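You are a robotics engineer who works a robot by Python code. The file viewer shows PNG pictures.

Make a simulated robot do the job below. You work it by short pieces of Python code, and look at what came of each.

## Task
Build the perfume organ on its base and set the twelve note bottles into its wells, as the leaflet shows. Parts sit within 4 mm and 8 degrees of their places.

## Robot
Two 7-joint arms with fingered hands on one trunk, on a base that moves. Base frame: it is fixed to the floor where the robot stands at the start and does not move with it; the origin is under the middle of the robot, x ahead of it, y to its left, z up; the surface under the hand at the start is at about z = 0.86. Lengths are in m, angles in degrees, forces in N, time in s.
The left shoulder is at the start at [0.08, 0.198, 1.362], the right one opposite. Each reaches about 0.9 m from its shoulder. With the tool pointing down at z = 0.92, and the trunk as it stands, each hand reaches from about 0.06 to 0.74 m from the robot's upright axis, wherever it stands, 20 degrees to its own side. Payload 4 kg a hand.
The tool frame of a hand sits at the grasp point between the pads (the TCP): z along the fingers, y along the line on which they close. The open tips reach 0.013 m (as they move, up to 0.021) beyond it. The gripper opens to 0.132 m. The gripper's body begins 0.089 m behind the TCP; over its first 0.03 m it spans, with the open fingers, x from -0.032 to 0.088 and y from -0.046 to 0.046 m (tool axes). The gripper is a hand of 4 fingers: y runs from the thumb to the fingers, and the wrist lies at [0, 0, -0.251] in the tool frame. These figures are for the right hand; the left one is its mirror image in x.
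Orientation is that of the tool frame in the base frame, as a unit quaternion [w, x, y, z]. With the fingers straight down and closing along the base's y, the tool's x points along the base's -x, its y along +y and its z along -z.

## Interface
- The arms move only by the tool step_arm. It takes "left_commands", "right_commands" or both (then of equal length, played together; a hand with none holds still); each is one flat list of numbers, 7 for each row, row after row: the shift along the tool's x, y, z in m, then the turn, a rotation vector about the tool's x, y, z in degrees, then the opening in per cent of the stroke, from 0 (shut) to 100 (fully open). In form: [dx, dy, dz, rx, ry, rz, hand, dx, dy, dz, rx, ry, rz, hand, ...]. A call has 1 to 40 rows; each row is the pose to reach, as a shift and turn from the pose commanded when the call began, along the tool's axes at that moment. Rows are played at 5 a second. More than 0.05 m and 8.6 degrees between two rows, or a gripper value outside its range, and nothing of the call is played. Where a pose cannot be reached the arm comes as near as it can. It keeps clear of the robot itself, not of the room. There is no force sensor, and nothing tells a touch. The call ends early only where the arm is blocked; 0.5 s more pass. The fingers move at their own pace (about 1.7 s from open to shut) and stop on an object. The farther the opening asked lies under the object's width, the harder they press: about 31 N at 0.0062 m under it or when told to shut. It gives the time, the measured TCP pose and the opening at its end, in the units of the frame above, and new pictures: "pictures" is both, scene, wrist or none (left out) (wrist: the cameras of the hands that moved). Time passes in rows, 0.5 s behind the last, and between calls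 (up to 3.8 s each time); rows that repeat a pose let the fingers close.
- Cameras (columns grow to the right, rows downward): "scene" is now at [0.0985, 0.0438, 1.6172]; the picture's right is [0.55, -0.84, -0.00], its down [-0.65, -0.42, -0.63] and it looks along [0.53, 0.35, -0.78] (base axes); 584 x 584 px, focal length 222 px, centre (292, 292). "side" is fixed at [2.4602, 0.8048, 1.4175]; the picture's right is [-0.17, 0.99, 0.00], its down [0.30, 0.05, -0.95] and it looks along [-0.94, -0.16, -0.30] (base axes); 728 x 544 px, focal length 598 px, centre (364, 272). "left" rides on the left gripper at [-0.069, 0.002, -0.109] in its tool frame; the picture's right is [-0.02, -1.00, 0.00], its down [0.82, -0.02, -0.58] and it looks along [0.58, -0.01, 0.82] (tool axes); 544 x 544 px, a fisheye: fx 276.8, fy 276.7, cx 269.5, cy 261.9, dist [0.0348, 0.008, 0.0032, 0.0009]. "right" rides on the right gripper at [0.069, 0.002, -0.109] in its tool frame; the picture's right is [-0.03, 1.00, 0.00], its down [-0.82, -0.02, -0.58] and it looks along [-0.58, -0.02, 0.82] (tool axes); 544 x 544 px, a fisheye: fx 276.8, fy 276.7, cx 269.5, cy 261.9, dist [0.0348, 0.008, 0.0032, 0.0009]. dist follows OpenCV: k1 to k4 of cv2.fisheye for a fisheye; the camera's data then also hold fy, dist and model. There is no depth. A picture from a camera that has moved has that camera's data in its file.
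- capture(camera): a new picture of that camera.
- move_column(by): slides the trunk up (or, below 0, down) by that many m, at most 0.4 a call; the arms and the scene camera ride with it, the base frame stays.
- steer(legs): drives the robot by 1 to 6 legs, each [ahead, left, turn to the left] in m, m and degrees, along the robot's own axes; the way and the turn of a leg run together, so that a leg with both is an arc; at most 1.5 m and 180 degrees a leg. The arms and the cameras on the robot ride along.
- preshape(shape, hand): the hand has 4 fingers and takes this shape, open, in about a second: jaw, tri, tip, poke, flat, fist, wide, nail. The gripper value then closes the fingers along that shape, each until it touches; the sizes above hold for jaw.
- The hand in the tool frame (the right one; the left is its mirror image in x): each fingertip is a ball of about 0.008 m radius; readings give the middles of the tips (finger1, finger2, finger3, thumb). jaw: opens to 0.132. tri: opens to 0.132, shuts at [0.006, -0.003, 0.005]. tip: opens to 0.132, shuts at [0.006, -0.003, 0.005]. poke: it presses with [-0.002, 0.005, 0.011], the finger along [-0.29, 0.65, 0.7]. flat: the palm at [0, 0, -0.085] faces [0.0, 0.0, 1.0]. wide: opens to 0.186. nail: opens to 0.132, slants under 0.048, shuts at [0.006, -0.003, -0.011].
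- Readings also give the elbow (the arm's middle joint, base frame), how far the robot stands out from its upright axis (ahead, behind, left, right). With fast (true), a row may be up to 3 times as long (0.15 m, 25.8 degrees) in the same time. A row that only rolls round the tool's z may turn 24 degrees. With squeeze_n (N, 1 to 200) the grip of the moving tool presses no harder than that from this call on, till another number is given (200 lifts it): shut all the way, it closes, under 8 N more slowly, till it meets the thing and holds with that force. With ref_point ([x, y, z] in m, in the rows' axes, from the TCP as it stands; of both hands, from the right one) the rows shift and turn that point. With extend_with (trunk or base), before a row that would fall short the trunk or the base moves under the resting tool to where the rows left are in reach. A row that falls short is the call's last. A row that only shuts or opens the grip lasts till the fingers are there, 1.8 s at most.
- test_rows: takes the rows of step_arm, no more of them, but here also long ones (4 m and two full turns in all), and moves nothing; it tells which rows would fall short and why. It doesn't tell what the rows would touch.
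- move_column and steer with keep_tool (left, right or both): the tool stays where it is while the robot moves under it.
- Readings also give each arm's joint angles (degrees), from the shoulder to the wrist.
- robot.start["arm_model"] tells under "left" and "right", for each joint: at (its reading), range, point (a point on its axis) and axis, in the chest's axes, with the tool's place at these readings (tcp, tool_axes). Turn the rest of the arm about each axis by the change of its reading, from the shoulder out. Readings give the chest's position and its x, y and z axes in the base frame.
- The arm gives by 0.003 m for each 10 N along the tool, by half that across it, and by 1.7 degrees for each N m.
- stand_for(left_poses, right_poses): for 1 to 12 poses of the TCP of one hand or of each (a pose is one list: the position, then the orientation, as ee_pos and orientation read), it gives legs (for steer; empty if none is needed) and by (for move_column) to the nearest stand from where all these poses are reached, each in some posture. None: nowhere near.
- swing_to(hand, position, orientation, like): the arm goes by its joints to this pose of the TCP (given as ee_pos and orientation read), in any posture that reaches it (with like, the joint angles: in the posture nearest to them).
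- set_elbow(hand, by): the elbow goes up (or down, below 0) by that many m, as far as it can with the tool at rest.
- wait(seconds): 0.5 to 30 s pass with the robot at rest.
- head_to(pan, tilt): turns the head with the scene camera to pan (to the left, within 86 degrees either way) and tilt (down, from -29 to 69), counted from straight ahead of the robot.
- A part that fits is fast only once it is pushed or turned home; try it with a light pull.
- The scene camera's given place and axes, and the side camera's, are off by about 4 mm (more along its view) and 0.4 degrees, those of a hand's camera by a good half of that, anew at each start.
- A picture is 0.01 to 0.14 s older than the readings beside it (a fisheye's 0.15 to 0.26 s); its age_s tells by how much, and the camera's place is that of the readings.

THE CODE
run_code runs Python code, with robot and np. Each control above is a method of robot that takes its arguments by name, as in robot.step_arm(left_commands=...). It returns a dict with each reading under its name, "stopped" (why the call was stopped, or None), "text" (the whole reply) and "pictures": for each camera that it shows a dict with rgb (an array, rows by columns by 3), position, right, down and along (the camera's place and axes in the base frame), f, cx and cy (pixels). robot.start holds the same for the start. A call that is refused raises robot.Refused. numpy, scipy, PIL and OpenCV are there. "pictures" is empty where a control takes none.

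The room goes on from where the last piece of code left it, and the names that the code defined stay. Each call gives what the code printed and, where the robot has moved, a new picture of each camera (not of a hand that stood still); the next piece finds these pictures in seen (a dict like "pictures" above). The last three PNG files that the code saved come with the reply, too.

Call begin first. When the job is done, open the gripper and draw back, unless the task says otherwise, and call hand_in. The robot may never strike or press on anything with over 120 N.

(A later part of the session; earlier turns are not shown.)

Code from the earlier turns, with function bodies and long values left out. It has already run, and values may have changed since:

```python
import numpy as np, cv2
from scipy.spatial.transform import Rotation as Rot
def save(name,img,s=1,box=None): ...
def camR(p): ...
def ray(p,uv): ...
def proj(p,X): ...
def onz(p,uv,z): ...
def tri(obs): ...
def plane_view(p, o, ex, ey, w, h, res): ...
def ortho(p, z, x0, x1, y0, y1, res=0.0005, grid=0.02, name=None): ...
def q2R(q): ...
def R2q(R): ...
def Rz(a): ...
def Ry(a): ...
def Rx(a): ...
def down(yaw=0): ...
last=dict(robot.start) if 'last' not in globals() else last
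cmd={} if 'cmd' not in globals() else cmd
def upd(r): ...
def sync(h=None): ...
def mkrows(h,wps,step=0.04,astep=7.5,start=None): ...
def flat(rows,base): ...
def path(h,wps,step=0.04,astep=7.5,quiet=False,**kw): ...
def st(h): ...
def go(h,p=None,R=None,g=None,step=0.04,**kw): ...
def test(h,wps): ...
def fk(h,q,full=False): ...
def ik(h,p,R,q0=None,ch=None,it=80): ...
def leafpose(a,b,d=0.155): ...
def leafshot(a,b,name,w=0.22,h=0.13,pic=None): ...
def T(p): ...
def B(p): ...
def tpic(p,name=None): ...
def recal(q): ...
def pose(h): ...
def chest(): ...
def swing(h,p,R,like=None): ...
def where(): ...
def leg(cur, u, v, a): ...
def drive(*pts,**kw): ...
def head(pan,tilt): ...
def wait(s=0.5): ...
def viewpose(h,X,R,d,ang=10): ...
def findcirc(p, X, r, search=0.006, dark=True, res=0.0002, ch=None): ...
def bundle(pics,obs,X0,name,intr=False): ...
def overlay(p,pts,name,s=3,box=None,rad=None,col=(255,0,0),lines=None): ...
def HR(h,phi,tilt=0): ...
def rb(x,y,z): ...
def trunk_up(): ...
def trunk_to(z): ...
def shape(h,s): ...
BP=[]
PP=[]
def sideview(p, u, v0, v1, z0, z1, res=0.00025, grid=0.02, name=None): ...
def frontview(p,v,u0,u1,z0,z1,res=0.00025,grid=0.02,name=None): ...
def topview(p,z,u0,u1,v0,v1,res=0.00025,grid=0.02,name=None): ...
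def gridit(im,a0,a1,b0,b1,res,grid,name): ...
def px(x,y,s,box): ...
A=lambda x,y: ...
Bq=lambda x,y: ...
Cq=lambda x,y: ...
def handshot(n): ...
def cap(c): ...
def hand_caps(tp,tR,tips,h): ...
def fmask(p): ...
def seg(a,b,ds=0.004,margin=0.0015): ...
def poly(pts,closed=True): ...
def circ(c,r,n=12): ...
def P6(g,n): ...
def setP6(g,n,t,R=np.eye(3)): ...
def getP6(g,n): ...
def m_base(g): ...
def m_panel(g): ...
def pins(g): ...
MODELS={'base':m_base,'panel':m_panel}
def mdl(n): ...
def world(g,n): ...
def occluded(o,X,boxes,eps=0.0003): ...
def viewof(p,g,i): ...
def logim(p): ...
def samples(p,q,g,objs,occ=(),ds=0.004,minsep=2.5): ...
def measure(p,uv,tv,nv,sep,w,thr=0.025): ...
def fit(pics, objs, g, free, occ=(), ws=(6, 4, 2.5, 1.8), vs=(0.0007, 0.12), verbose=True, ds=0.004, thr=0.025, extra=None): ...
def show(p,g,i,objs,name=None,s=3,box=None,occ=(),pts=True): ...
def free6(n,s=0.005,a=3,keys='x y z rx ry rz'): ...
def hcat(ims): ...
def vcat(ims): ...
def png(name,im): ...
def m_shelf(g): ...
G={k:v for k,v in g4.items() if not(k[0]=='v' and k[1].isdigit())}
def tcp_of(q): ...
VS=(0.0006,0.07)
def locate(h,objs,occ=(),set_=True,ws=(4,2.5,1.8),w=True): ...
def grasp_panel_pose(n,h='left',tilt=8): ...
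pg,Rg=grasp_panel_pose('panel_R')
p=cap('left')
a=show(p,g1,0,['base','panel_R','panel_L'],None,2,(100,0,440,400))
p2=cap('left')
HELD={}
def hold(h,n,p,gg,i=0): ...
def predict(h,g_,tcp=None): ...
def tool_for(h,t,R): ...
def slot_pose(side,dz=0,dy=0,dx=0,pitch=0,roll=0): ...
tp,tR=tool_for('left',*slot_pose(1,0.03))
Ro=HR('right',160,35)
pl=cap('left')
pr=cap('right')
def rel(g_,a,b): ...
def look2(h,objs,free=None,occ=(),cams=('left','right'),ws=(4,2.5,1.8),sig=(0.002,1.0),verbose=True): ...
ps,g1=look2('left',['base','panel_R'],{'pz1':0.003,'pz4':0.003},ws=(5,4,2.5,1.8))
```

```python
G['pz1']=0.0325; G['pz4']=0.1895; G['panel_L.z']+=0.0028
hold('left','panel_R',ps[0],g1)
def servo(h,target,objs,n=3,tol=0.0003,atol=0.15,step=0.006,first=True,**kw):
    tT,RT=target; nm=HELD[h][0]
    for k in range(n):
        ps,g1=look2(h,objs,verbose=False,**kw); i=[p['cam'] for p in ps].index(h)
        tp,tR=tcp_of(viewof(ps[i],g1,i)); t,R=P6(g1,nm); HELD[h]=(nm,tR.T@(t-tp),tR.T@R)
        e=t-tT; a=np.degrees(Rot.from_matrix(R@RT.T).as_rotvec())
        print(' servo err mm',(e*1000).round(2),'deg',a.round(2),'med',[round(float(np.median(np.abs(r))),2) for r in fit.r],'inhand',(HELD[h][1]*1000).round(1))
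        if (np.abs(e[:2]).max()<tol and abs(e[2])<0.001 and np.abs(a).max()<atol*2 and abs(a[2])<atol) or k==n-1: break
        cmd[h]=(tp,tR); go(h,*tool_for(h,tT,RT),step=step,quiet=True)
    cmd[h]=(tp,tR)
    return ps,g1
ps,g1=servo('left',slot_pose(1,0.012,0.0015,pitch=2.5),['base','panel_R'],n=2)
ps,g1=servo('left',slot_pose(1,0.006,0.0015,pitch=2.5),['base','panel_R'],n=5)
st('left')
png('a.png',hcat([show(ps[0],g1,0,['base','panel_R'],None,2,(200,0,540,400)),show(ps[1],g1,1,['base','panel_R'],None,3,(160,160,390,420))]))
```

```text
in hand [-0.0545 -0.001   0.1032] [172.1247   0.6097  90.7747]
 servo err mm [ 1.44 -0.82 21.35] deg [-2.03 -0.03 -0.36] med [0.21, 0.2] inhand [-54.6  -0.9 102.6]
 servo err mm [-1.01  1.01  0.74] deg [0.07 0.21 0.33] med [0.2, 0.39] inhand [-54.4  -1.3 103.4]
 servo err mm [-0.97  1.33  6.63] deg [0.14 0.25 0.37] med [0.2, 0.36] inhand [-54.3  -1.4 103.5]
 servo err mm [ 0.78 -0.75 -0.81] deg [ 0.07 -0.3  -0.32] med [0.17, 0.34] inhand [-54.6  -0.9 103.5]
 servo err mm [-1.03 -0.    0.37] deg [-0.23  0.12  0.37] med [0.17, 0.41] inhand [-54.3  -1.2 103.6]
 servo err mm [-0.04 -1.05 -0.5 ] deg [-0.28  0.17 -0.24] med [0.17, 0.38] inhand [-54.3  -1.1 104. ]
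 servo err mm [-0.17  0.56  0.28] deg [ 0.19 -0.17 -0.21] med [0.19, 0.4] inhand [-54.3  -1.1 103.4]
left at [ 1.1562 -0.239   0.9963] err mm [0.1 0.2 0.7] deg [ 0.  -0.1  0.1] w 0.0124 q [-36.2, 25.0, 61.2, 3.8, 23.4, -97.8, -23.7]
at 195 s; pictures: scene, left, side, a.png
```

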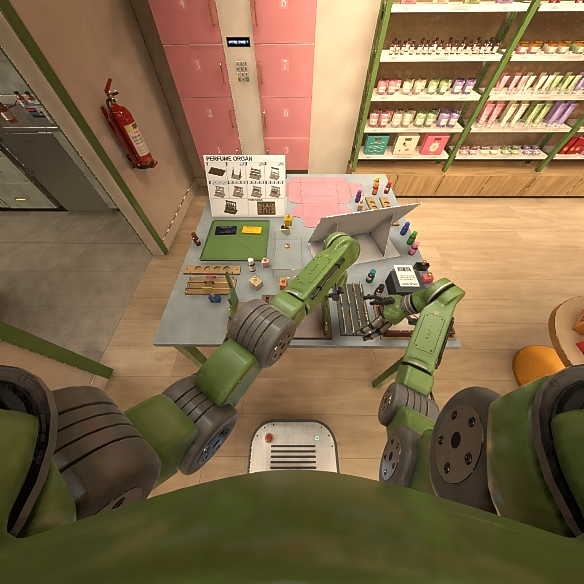

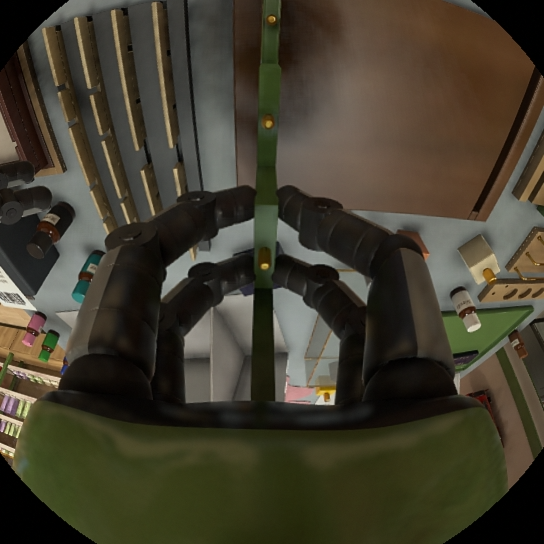

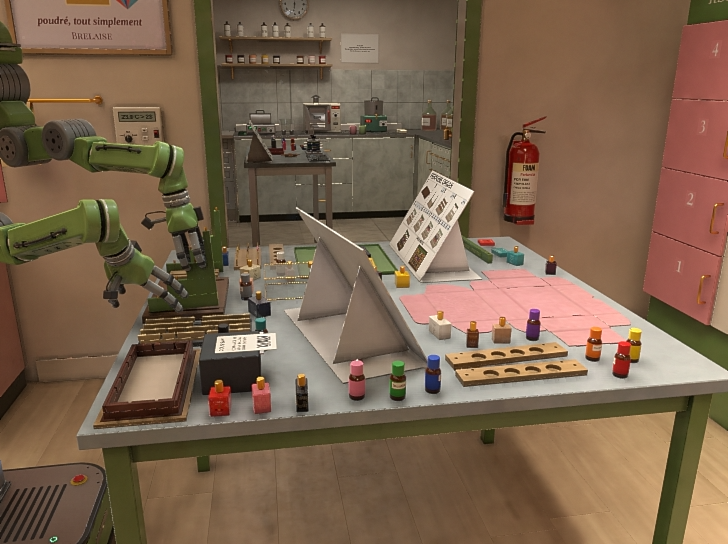

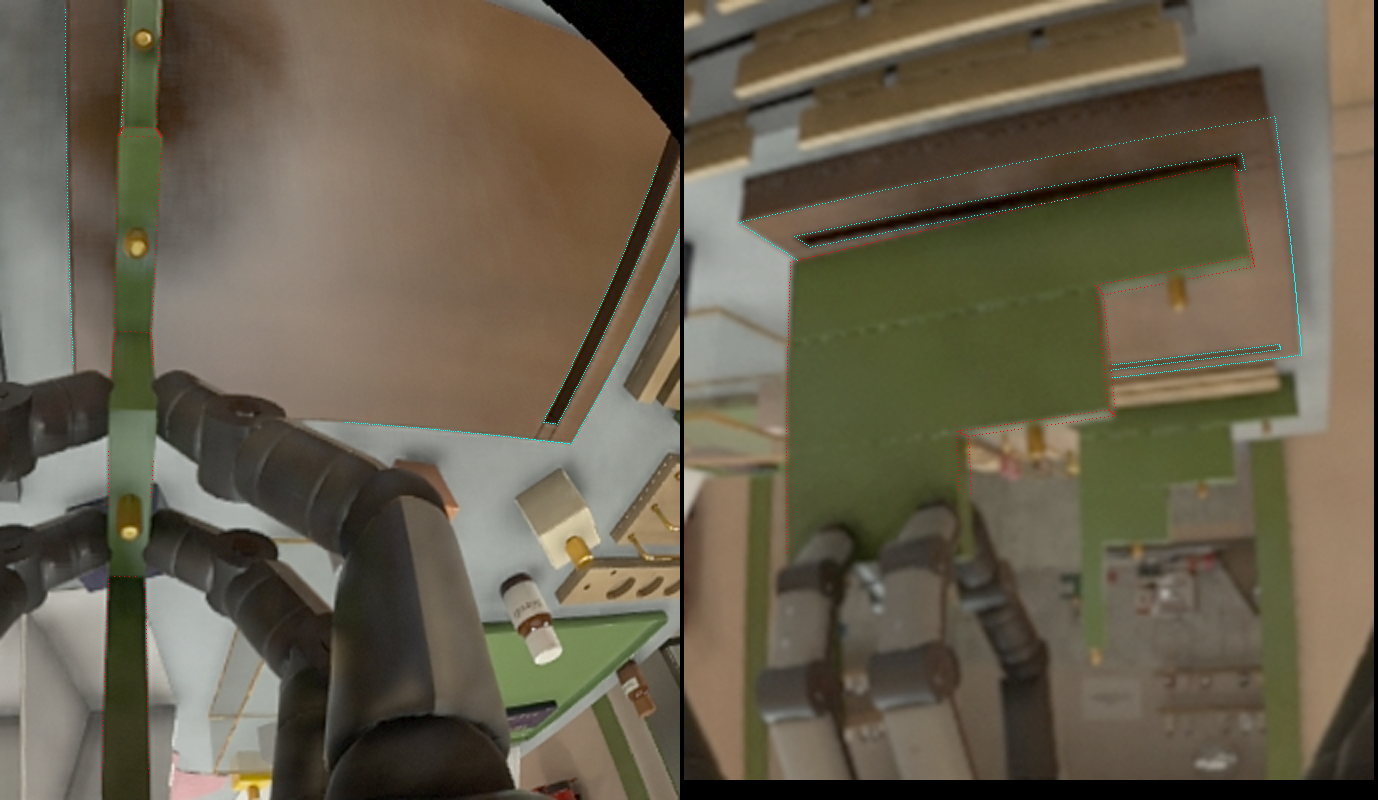

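```python
def state(h,objs,ref='base',**kw):
    ps,g1=look2(h,objs,verbose=False,**kw); i=[p['cam'] for p in ps].index(h); nm=HELD[h][0]
    tp,tR=tcp_of(viewof(ps[i],g1,i)); t,R=P6(g1,nm); r=rel(g1,nm,ref)
    print(' rel mm',(r[0]*1000).round(2),'deg',r[1].round(2),'| tcp-cmd',((tp-cmd[h][0])*1000).round(1),'| inhand',(tR.T@(t-tp)*1000).round(1),Rot.from_matrix((tR.T@R)@HELD[h][2].T).as_rotvec().round(3)*57.3,'med',[round(float(np.median(np.abs(r))),2) for r in fit.r])
    return ps,g1
def two(ps,g1,objs,b0=(200,0,540,400),b1=(160,160,390,420),name='a.png',s0=2,s1=3):
    png(name,hcat([show(ps[0],g1,0,objs,None,s0,b0),show(ps[1],g1,1,objs,None,s1,b1)]))
go('left',*tool_for('left',*slot_pose(1,0.0005,0.0015,pitch=2.5)),step=0.001)
ps,g1=state('left',['base','panel_R']); two(ps,g1,['base','panel_R'])
```

```text
left at [ 1.155  -0.239   0.9904] err mm [-1.4  0.5  0.7] deg [ 0.1 -0.1  0.3] w 0.0124 q [-36.2, 25.6, 59.7, 3.8, 22.9, -97.0, -23.4]
 rel mm [115.06   2.08   0.58] deg [ 2.4  -0.12  0.39] | tcp-cmd [-0.4  0.7  0. ] | inhand [-54.7  -1.2 103.2] [ 0.0573 -0.2292 -0.0573] med [0.17, 0.39]
at 197 s; pictures: scene, left, side, a.png
```

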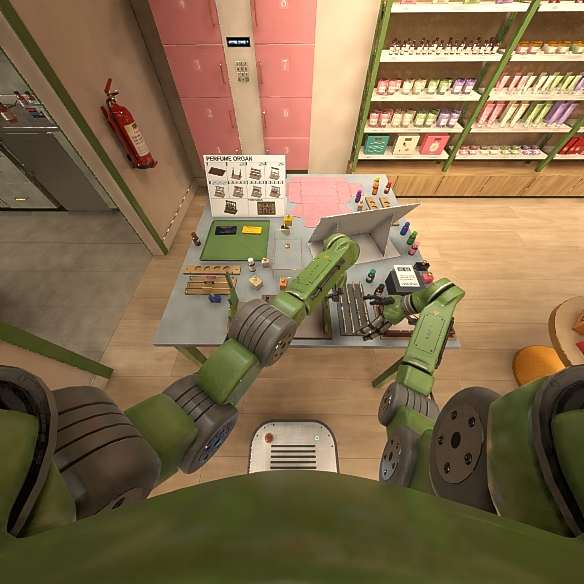

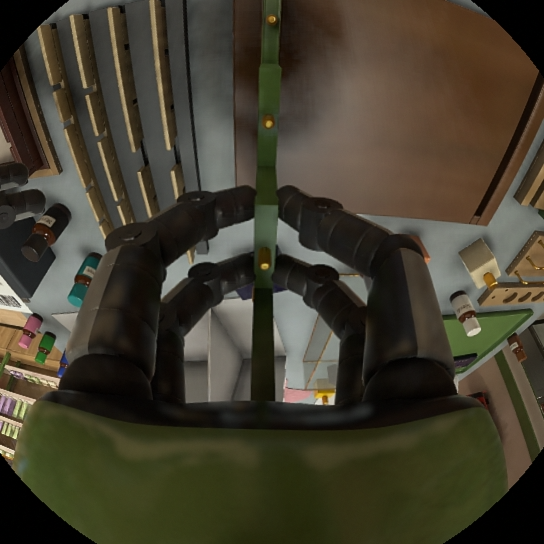

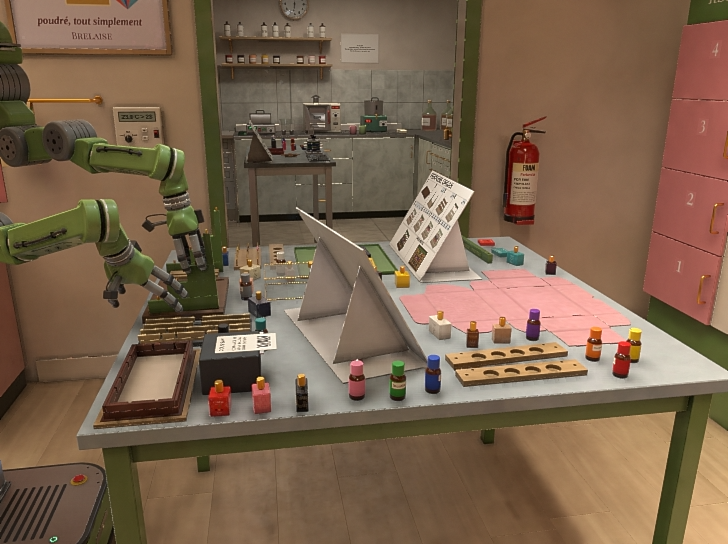

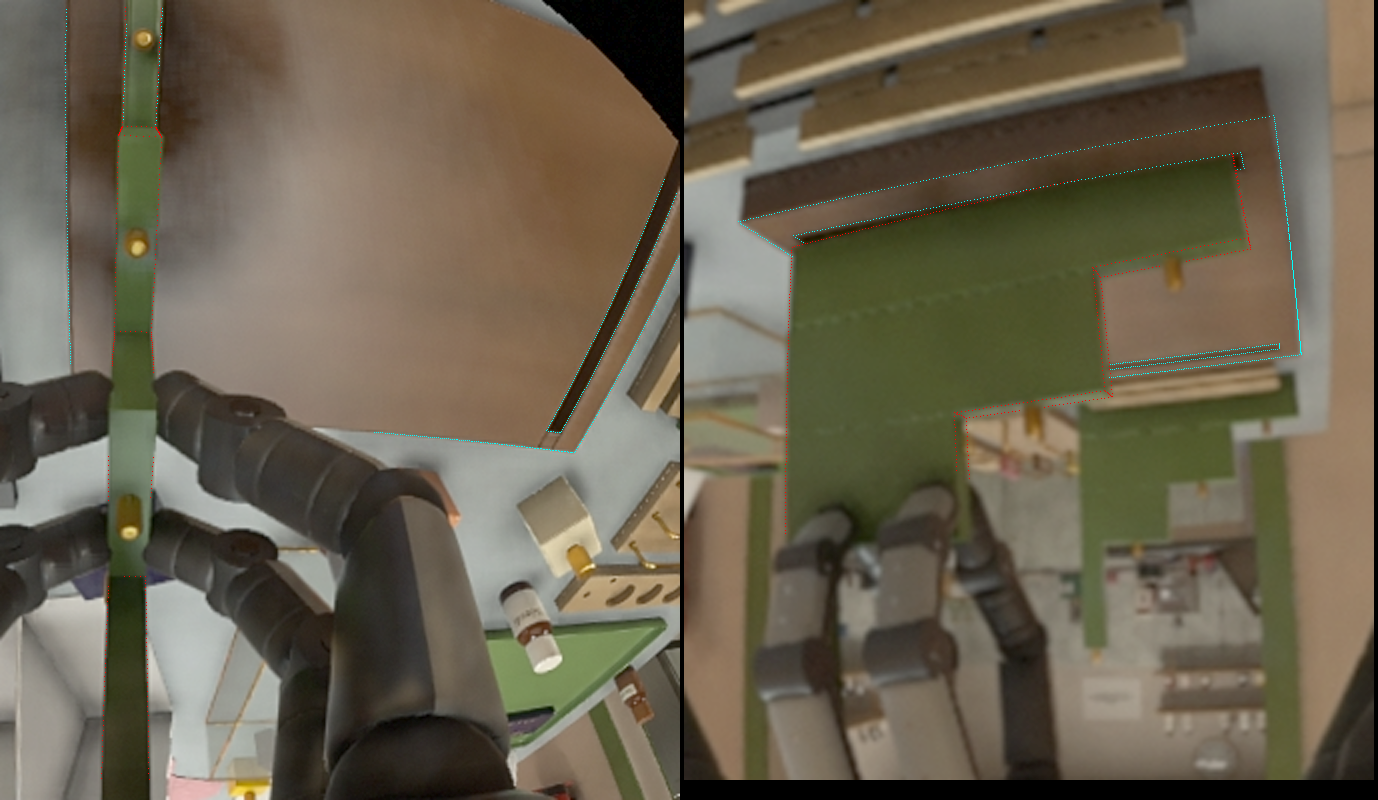

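```python
tp,tR=tool_for('left',*slot_pose(1,-0.0005,-0.0005,pitch=1.6)); 
go('left',tp,Rz(-0.15)@tR,step=0.001)
ps,g1=state('left',['base','panel_R'])
r=rel(g1,'panel_R','base')
dy=-0.0005-0.7*r[0][1]
tp,tR=tool_for('left',*slot_pose(1,-0.0035,dy,pitch=0.5)); 
go('left',tp,Rz(-0.15)@tR,step=0.001)
ps,g1=state('left',['base','panel_R']); two(ps,g1,['base','panel_R'])
```

```text
left at [ 1.1561 -0.2403  0.9894] err mm [-0.3 -0.6  1.2] deg [ 0.4  0.1 -0. ] w 0.0124 q [-36.1, 26.6, 58.8, 3.3, 23.5, -97.3, -24.0]
 rel mm [114.73  -0.17  -0.7 ] deg [ 1.77 -0.08 -0.15] | tcp-cmd [-0.3 -0.2  0.1] | inhand [-54.1  -1.1 103.7] [ 0.0573  0.     -0.1146] med [0.21, 0.36]
left at [ 1.1558 -0.2369  0.9845] err mm [-0.7  0.5  0.1] deg [0.2 0.1 0. ] w 0.0124 q [-35.7, 29.7, 55.2, 2.6, 24.1, -97.1, -24.3]
 rel mm [115.     0.09  -4.17] deg [0.58 0.31 0.02] | tcp-cmd [ 0.5  0.1 -0.4] | inhand [-54.3  -1.3 103.6] [ 0.1719 -0.1146 -0.1146] med [0.15, 0.3]
at 200 s; pictures: scene, left, side, a.png
```

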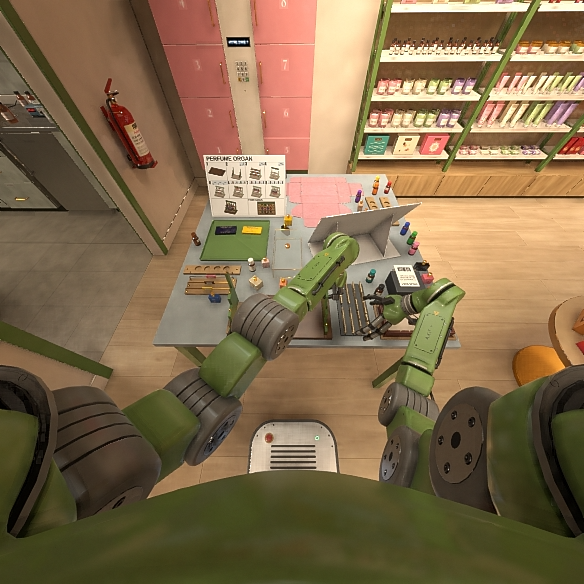

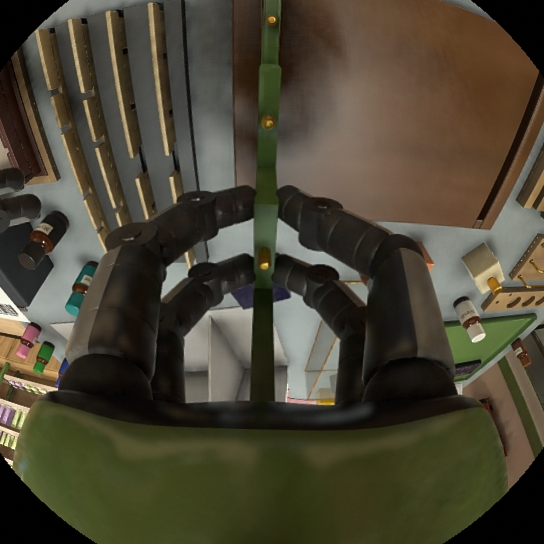

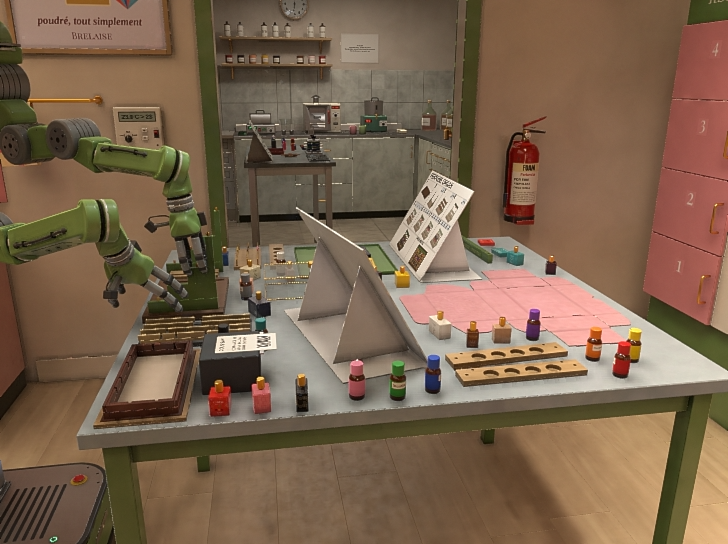

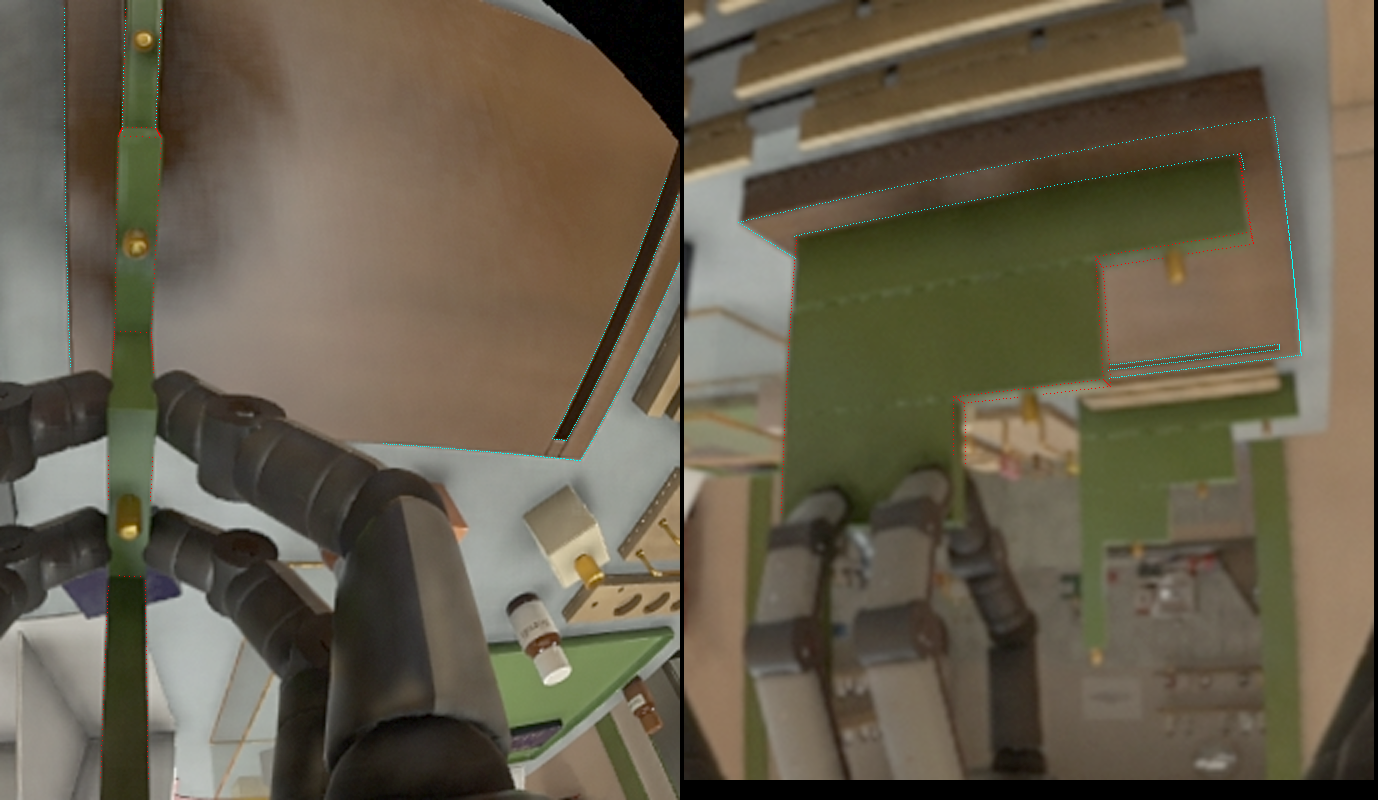

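```python
for dz in (-0.008,-0.011,-0.013,-0.015,-0.017):
    tp,tR=tool_for('left',*slot_pose(1,dz,dy,pitch=0.0)); 
    go('left',tp,Rz(-0.15)@tR,step=0.0015,quiet=True)
    ps,g1=state('left',['base','panel_R']); r=rel(g1,'panel_R','base'); print(dz)
    if r[0][2]-dz>0.002: break
two(ps,g1,['base','panel_R'])
```

```text
rel mm [114.93   0.99  -7.35] deg [-0.1   0.33  0.09] | tcp-cmd [0.5 1.3 0.9] | inhand [-54.3  -1.3 103.7] [ 0.1719 -0.1146 -0.1146] med [0.17, 0.34]
-0.008
 rel mm [114.78   0.2  -11.6 ] deg [0.18 0.52 0.17] | tcp-cmd [0.6 0.2 0.1] | inhand [-54.1  -1.7 104.1] [ 0.4584  0.1146 -0.1719] med [0.17, 0.34]
-0.011
 rel mm [115.01   0.01 -12.55] deg [ 0.22  0.1  -0.02] | tcp-cmd [ 0.2 -0.   0.8] | inhand [-54.1  -1.  103.8] [-0.0573  0.1146 -0.    ] med [0.16, 0.32]
-0.013
 rel mm [114.88   0.07 -12.98] deg [-0.11  0.46  0.21] | tcp-cmd [0.6 1.  1.5] | inhand [-54.8  -1.4 102.9] [ 0.2865 -0.1146 -0.1719] med [0.14, 0.3]
-0.015
at 205 s; pictures: scene, left, side, a.png
```

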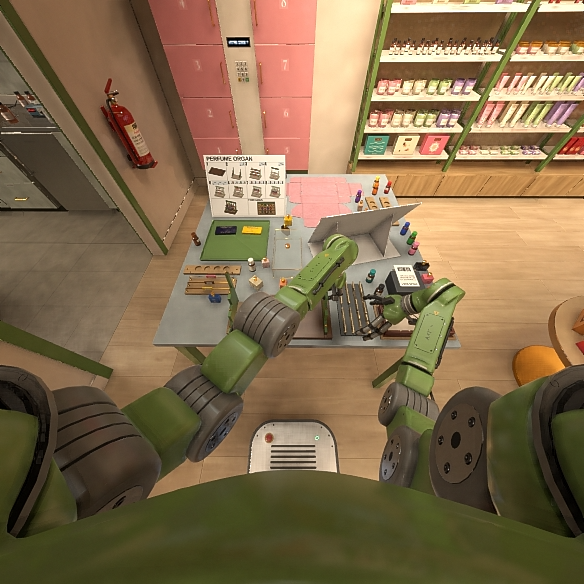

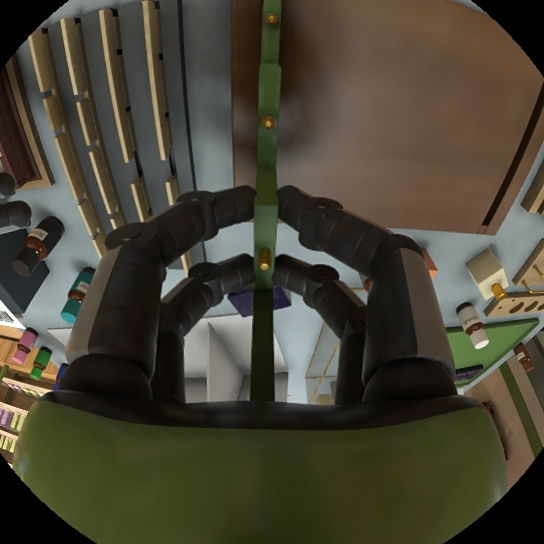

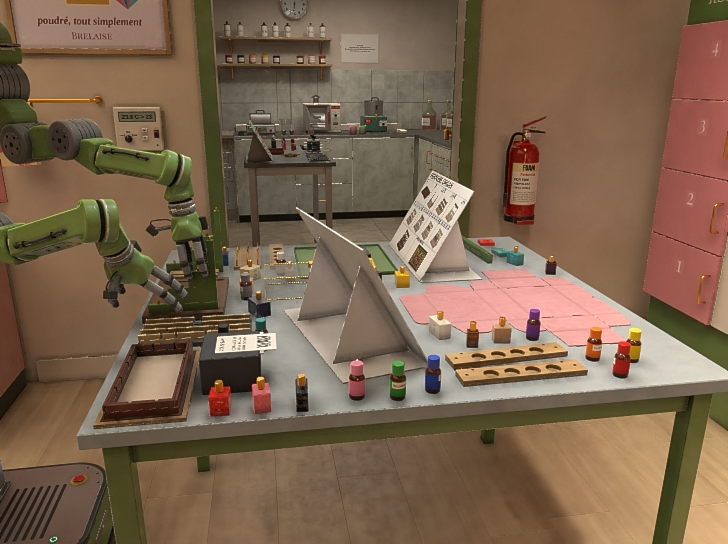

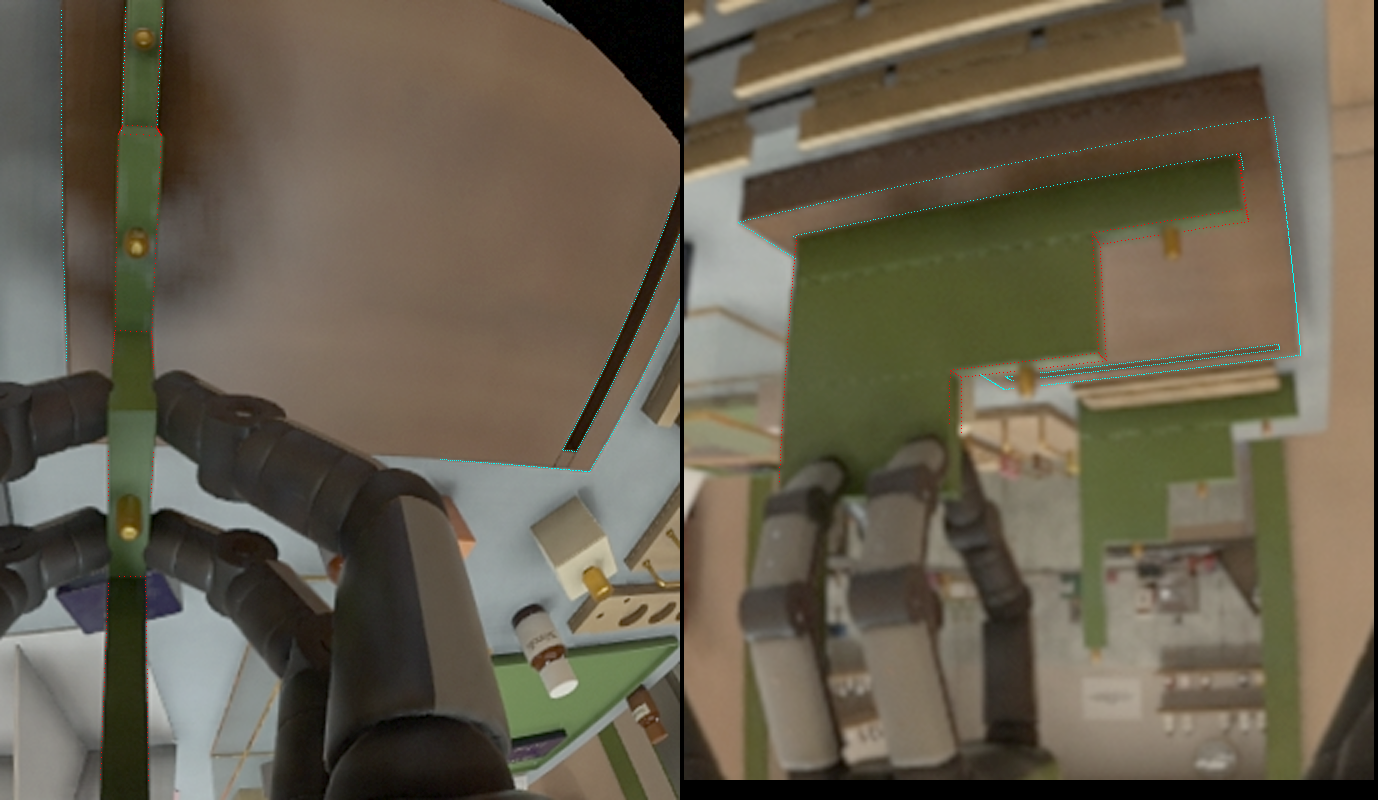

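```python
for dz in (-0.018,-0.013,-0.0105,-0.0135):
    tp,tR=tool_for('left',*slot_pose(1,dz,dy,pitch=0.0,roll=-0.2)); 
    go('left',tp,Rz(-0.15)@tR,step=0.0015,quiet=True)
    print(dz); ps,g1=state('left',['base','panel_R'])
# depth of the other slot's floor
def m_slotfloor(g):
    s,w,l=g['bS']/2,g['bw']/2,g['bl']/2; E,Bx=m_base(g)
    return E+[e for k in(-1,1) for e in poly([(k*s-w,-l,-g['bd']),(k*s+w,-l,-g['bd']),(k*s+w,l,-g['bd']),(k*s-w,l,-g['bd'])])],Bx
MODELS['sf']=m_slotfloor
gg=dict(G); gg['bd']=0.0125; setP6(gg,'sf',*P6(G,'base'))
gg=fit(BP[:3]+PP[3:5],['sf'],gg,{'bd':0.003},vs=VS,ws=(3,2.5,1.8))
```

```text
-0.018
 rel mm [114.97   0.03 -13.12] deg [-0.03  0.19 -0.09] | tcp-cmd [0.7 0.6 4.8] | inhand [-54.7  -2.1 103.2] [ 0.573  -0.1719  0.0573] med [0.16, 0.29]
-0.013
 rel mm [115.22  -0.33 -12.96] deg [-0.12 -0.03 -0.16] | tcp-cmd [ 0.6 -0.   0.3] | inhand [-54.5  -1.7 103.6] [ 0.2292 -0.2292  0.1719] med [0.14, 0.29]
-0.0105
 rel mm [114.78   0.09 -12.13] deg [0.26 0.07 0.13] | tcp-cmd [ 0.2  0.1 -1.2] | inhand [-54.1  -1.7 103.8] [ 0.3438  0.1719 -0.0573] med [0.13, 0.29]
-0.0135
 rel mm [115.03  -0.03 -13.  ] deg [-0.05 -0.16  0.09] | tcp-cmd [0.  0.4 0.5] | inhand [-54.5  -1.3 103.3] [ 0.1719 -0.1146 -0.0573] med [0.16, 0.3]
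n [456, 353, 353, 368, 359] med|r| [0.13, 0.16, 0.21, 0.18, 0.2]
bd 11.8(0.2)
at 210 s; pictures: scene, side
```

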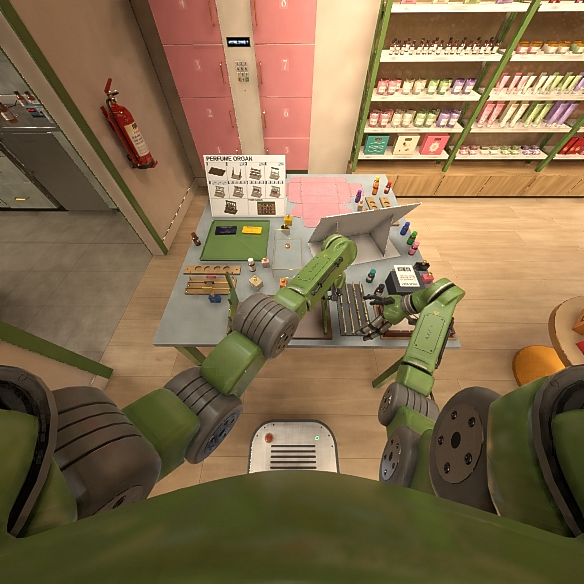

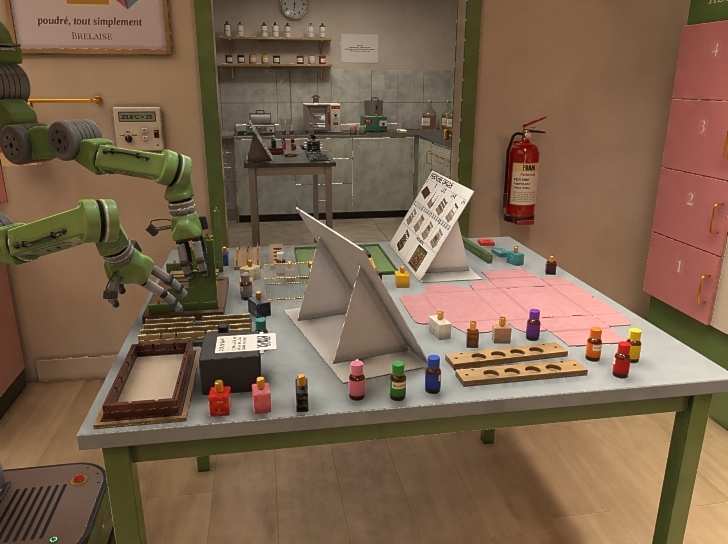

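```python
setP6(G,'panel_R',*slot_pose(1,-0.013))
go('left',g=22)
p0,R0=cmd['left']
path('left',[(p0-0.03*R0[:,2],None,None,0.008),(p0+[0,-0.06,0.08],None,None,0.02)])
wait(); ps=[cap('left'),cap('right')]
g1=fit(ps,['base','panel_R'],G,{**free6('panel_R',0.002,1.5),**free6('base',0.002,0.5,'x y rz')},vs=VS,ws=(5,4,2.5,1.8)); print(rel(g1,'panel_R','base'))
two(ps,g1,['base','panel_R'])
```

```text
left at [ 1.1569 -0.2373  0.9744] err mm [ 0.8 -0.8  0.3] deg [ 0.2 -0.1  0.3] w 0.0286 q [-35.3, 30.5, 52.9, 2.8, 24.1, -95.6, -25.3]
left at [ 1.1561 -0.2975  1.0522] err mm [-0.  -1.1 -1.9] deg [0.3 0.  0.3] w 0.0286 q [-39.3, 13.5, 82.7, 1.2, 31.0, -111.2, -15.0]
n [371, 354] med|r| [0.22, 0.34]
panel_R.x 1154.2(0.6)  panel_R.y -275.8(0.6)  panel_R.z 864.7(0.3)  panel_R.rx -0.24(0.18)  panel_R.ry 0.19(0.23)  panel_R.rz -0.66(0.26)  base.x 1039.4(0.5)  base.y -273.7(0.5)  base.rz -0.68(0.08)
(array([ 0.1149, -0.0007, -0.0131]), array([-0.2362,  0.1872,  0.025 ]))
at 214 s; pictures: scene, left, side, a.png
```

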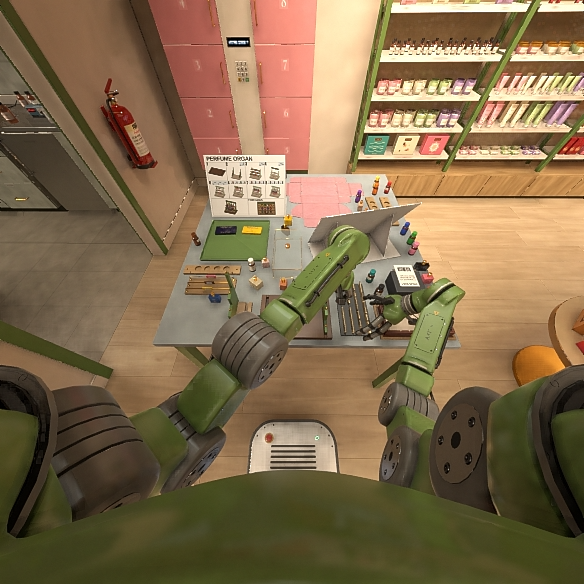

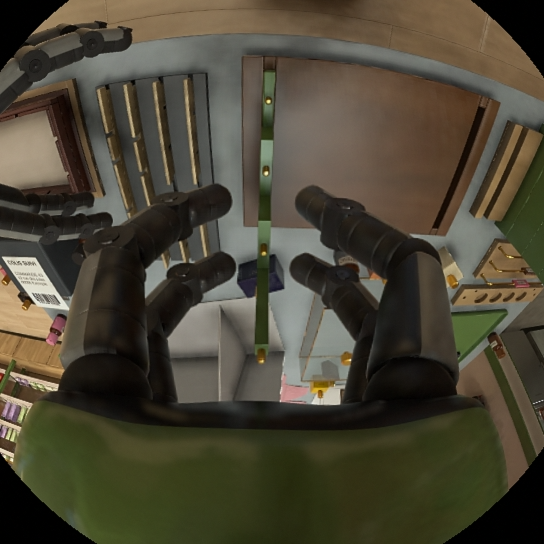

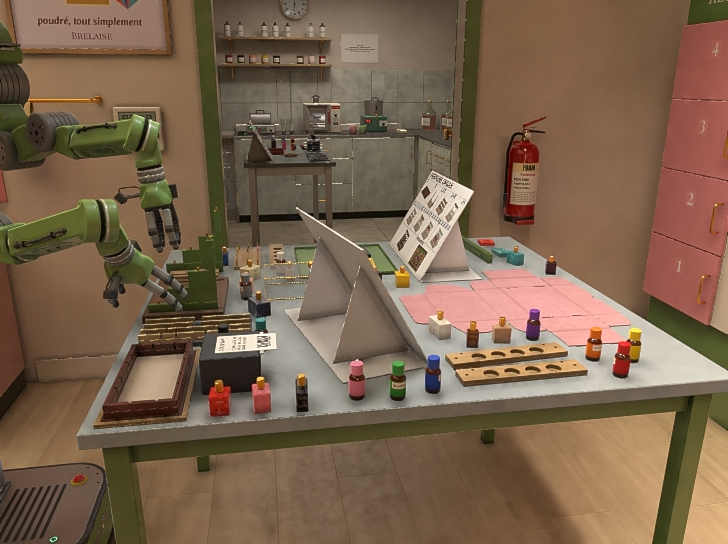

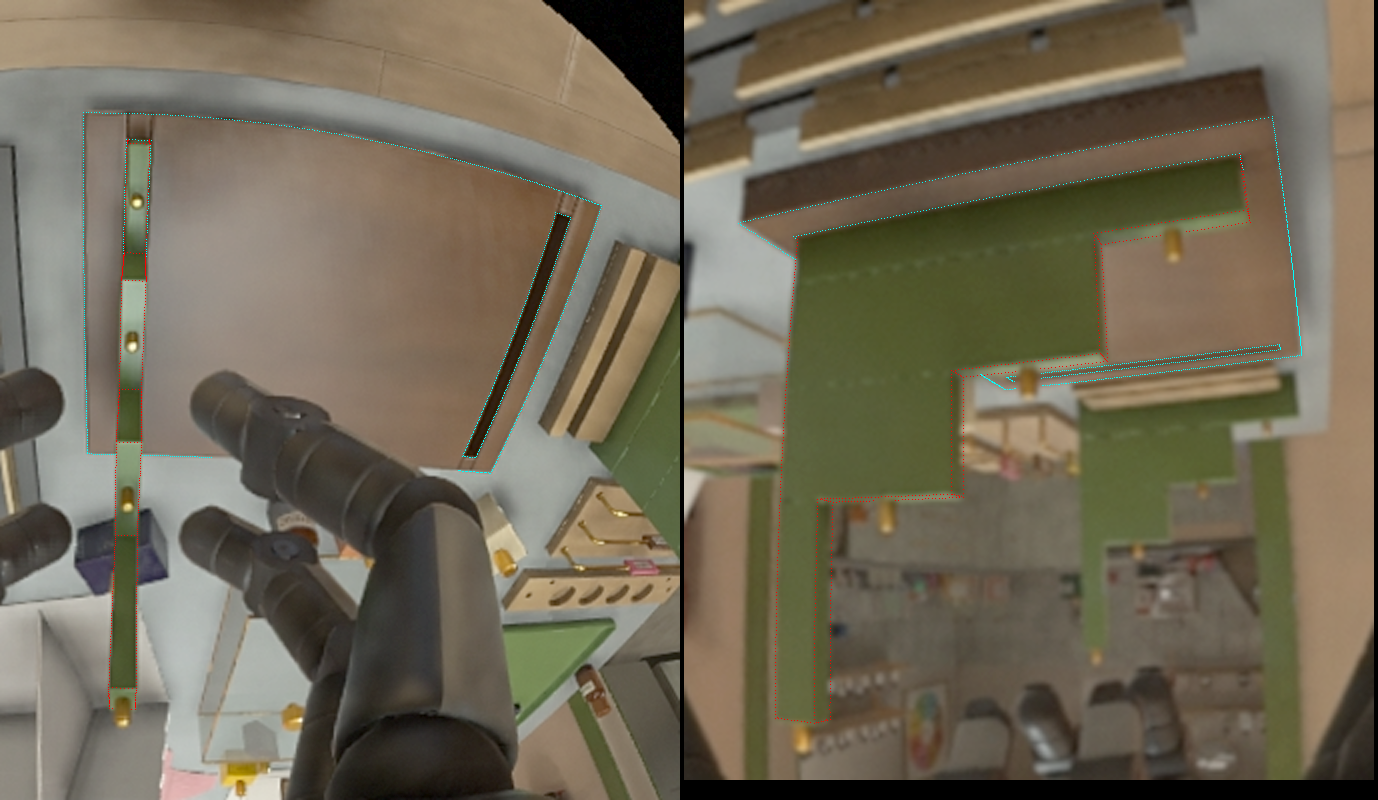

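```python
go('right',[1.30,-0.42,1.02],HR('right',130,15))
go('left',[0.95,-0.33,1.05])
drive((0.98,-0.86,90),keep_tool='both')
pg,Rg=grasp_panel_pose('panel_L'); print(pg)
go('left',[0.797,-0.33,1.05],Rg,g=20)
go('left',pg-0.04*Rg[:,2],Rg,step=0.02)
wait(); p=cap('left')
g1=fit([p],['base','panel_L'],G,free6('panel_L',0.002,1.0,'x y ry rz'),vs=VS,ws=(4,2.5,1.8)); 
for k in g1:
    if k.startswith('panel_L'): G[k]=g1[k]
pg,Rg=grasp_panel_pose('panel_L'); print(pg)
p,gg=locate('left',['base','panel_L'])
go('left',pg+[0,0,-0.002],Rg,step=0.006)
p,gg=locate('left',['base','panel_L'],set_=False)
show(p,gg,0,['base','panel_L'],'a.png',2,(100,0,440,400));
```

```text
right at [ 1.3012 -0.4195  1.0198] err mm [ 1.2  0.5 -0.2] deg [-0.1 -0.1 -0. ] w 0.1304 q [23.8, -32.1, 53.8, 101.1, 129.0, 154.6, -32.3]
left at [ 0.9462 -0.3321  1.0507] err mm [-3.8 -2.1  0.7] deg [ 0.2 -0.3 -0. ] w 0.0286 q [-17.4, -31.2, 96.3, 45.4, 43.9, -128.8, -27.1]
robot [ 0.981 -0.863 90.1  ] out [0.557, 0.275, 0.285, 0.417]
[ 0.7978 -0.2388  0.9736]
left at [ 0.7957 -0.3322  1.0499] err mm [-1.3 -2.2 -0.1] deg [-0.2 -0.1  0.3] w 0.0266 q [-1.7, -19.5, 90.0, 39.7, 45.7, -128.0, -43.2]
left at [ 0.7991 -0.2441  1.0119] err mm [ 1.4  0.3 -1.4] deg [-0.2  0.1  0.4] w 0.0266 q [-1.7, 8.0, 66.9, 27.4, 38.3, -115.8, -50.3]
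n [321] med|r| [0.24]
panel_L.x 797.5(0.3)  panel_L.y -278.8(0.5)  panel_L.ry 0.00(0.19)  panel_L.rz -0.74(0.20)
[ 0.798  -0.2392  0.9736]
locate left [ 0.7988 -0.2434  1.0122] off cmd mm [ 1.1  1.  -1.1] deg [-0.13  0.16  0.33] n 320 med 0.2
left at [ 0.7962 -0.2397  0.9712] err mm [-1.7 -0.4 -0.4] deg [-0.  -0.1 -0.1] w 0.0266 q [-1.5, 9.4, 60.2, 27.8, 34.9, -108.5, -54.6]
locate left [ 0.7973 -0.2392  0.9723] off cmd mm [-0.7  0.   0.7] deg [ 0.02  0.01 -0.04] n 244 med 0.19
at 226 s; pictures: scene, right, left, side, a.png
```

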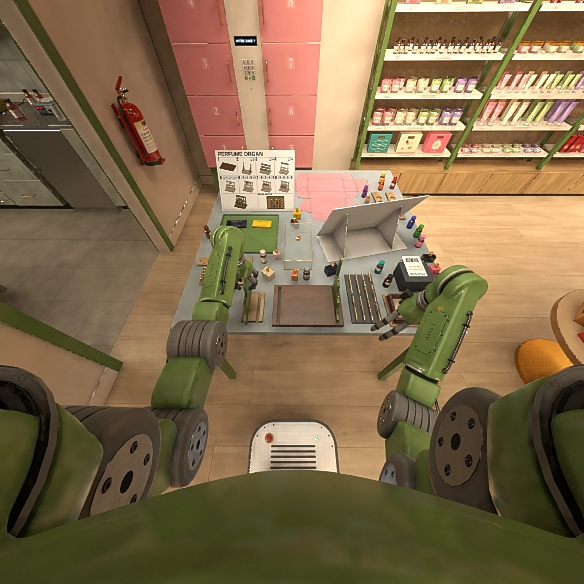

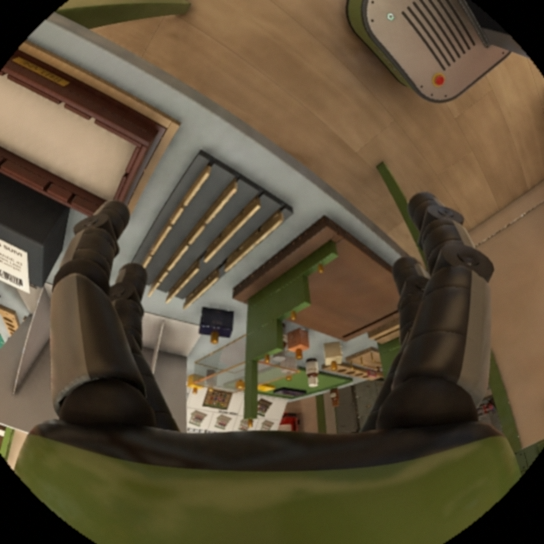

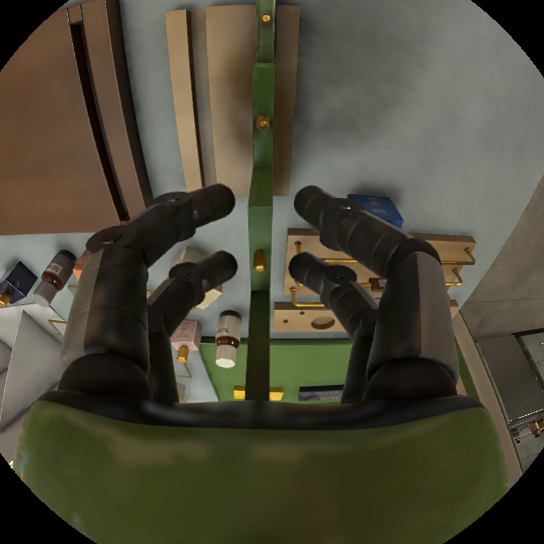

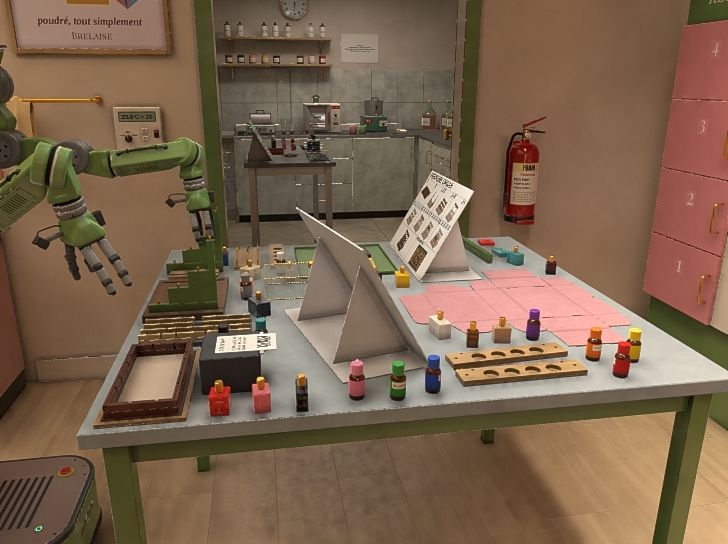

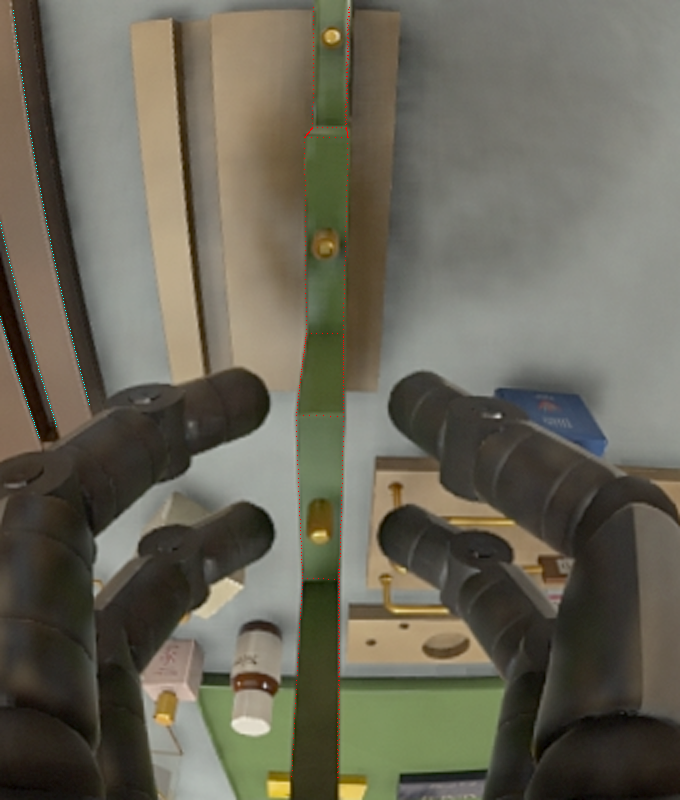

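```python
go('left',cmd['left'][0]+[0.0015,0,0],g=12)
go('left',g=0,squeeze_n=25)
wait(); p=cap('left')
g1=fit([p],['base','panel_L'],G,free6('panel_L',0.0015,1.0),vs=VS,ws=(4,2.5,1.8)); hold('left','panel_L',p,g1)
p0=cmd['left'][0]
path('left',[(p0+[0,0,0.012],None,None,0.004),(p0+[0,0,0.045],None,None,0.01)])
go('left',*tool_for('left',*slot_pose(-1,0.025)),step=0.02)
Ro=HR('right',150,30); po=[1.07,-0.385,0.965]; print(ik('right',po,Ro))
path('right',[([1.15,-0.44,1.0],Ro),(po,Ro)],step=0.03)
OBJ=['base','panel_L','panel_R']
ps,g1=state('left',OBJ,ws=(5,4,2.5,1.8)); two(ps,g1,OBJ,(0,0,340,400),(160,140,390,420))
```

```text
left at [ 0.7972 -0.2398  0.9709] err mm [-2.3 -0.6 -0.7] deg [ 0.1 -0.1  0. ] w 0.0175 q [-1.5, 9.5, 60.1, 27.8, 34.8, -108.4, -54.6]
left at [ 0.7974 -0.2397  0.9707] err mm [-2.1 -0.4 -0.9] deg [ 0.  -0.2 -0.2] w 0.0091 q [-1.5, 9.4, 60.1, 27.8, 34.8, -108.4, -54.7]
n [241] med|r| [0.15]
panel_L.x 796.9(0.4)  panel_L.y -279.2(0.7)  panel_L.z 864.2(1.1)  panel_L.rx 0.07(0.60)  panel_L.ry -0.59(0.26)  panel_L.rz -0.08(0.25)
in hand [-0.0547 -0.0002  0.1002] [172.1105   0.2731  89.191 ]
left at [ 0.7984 -0.24    1.0172] err mm [-1.1 -0.8  0.6] deg [ 0.  -0.2 -0.1] w 0.0091 q [-1.6, 8.8, 66.8, 26.9, 38.6, -115.7, -50.8]
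left at [ 0.9263 -0.2315  1.008 ] err mm [-0.3  0.7 -1.6] deg [-0.2 -0.3 -0.2] w 0.0091 q [-15.5, 18.0, 59.5, 21.2, 34.0, -110.8, -40.5]
(array([ -0.2168,   5.5918,  -7.7521, 119.9183, 162.    , 125.0982,  -4.9505]), np.float64(0.0001979302678564025))
right at [ 1.0708 -0.384   0.9628] err mm [ 0.8  1.  -2.2] deg [0.1 0.  0. ] w 0.1304 q [0.0, -12.9, 27.2, 99.8, 165.0, 119.7, -3.6]
 rel mm [-115.49   -0.91   23.19] deg [0.03 0.25 0.55] | tcp-cmd [-0.4 -0.9 -2.6] | inhand [-54.5  -0.9  99.4] [ 0.6876  0.0573 -0.6303] med [0.19, 0.29]
at 236 s; pictures: scene, right, left, side, a.png
```

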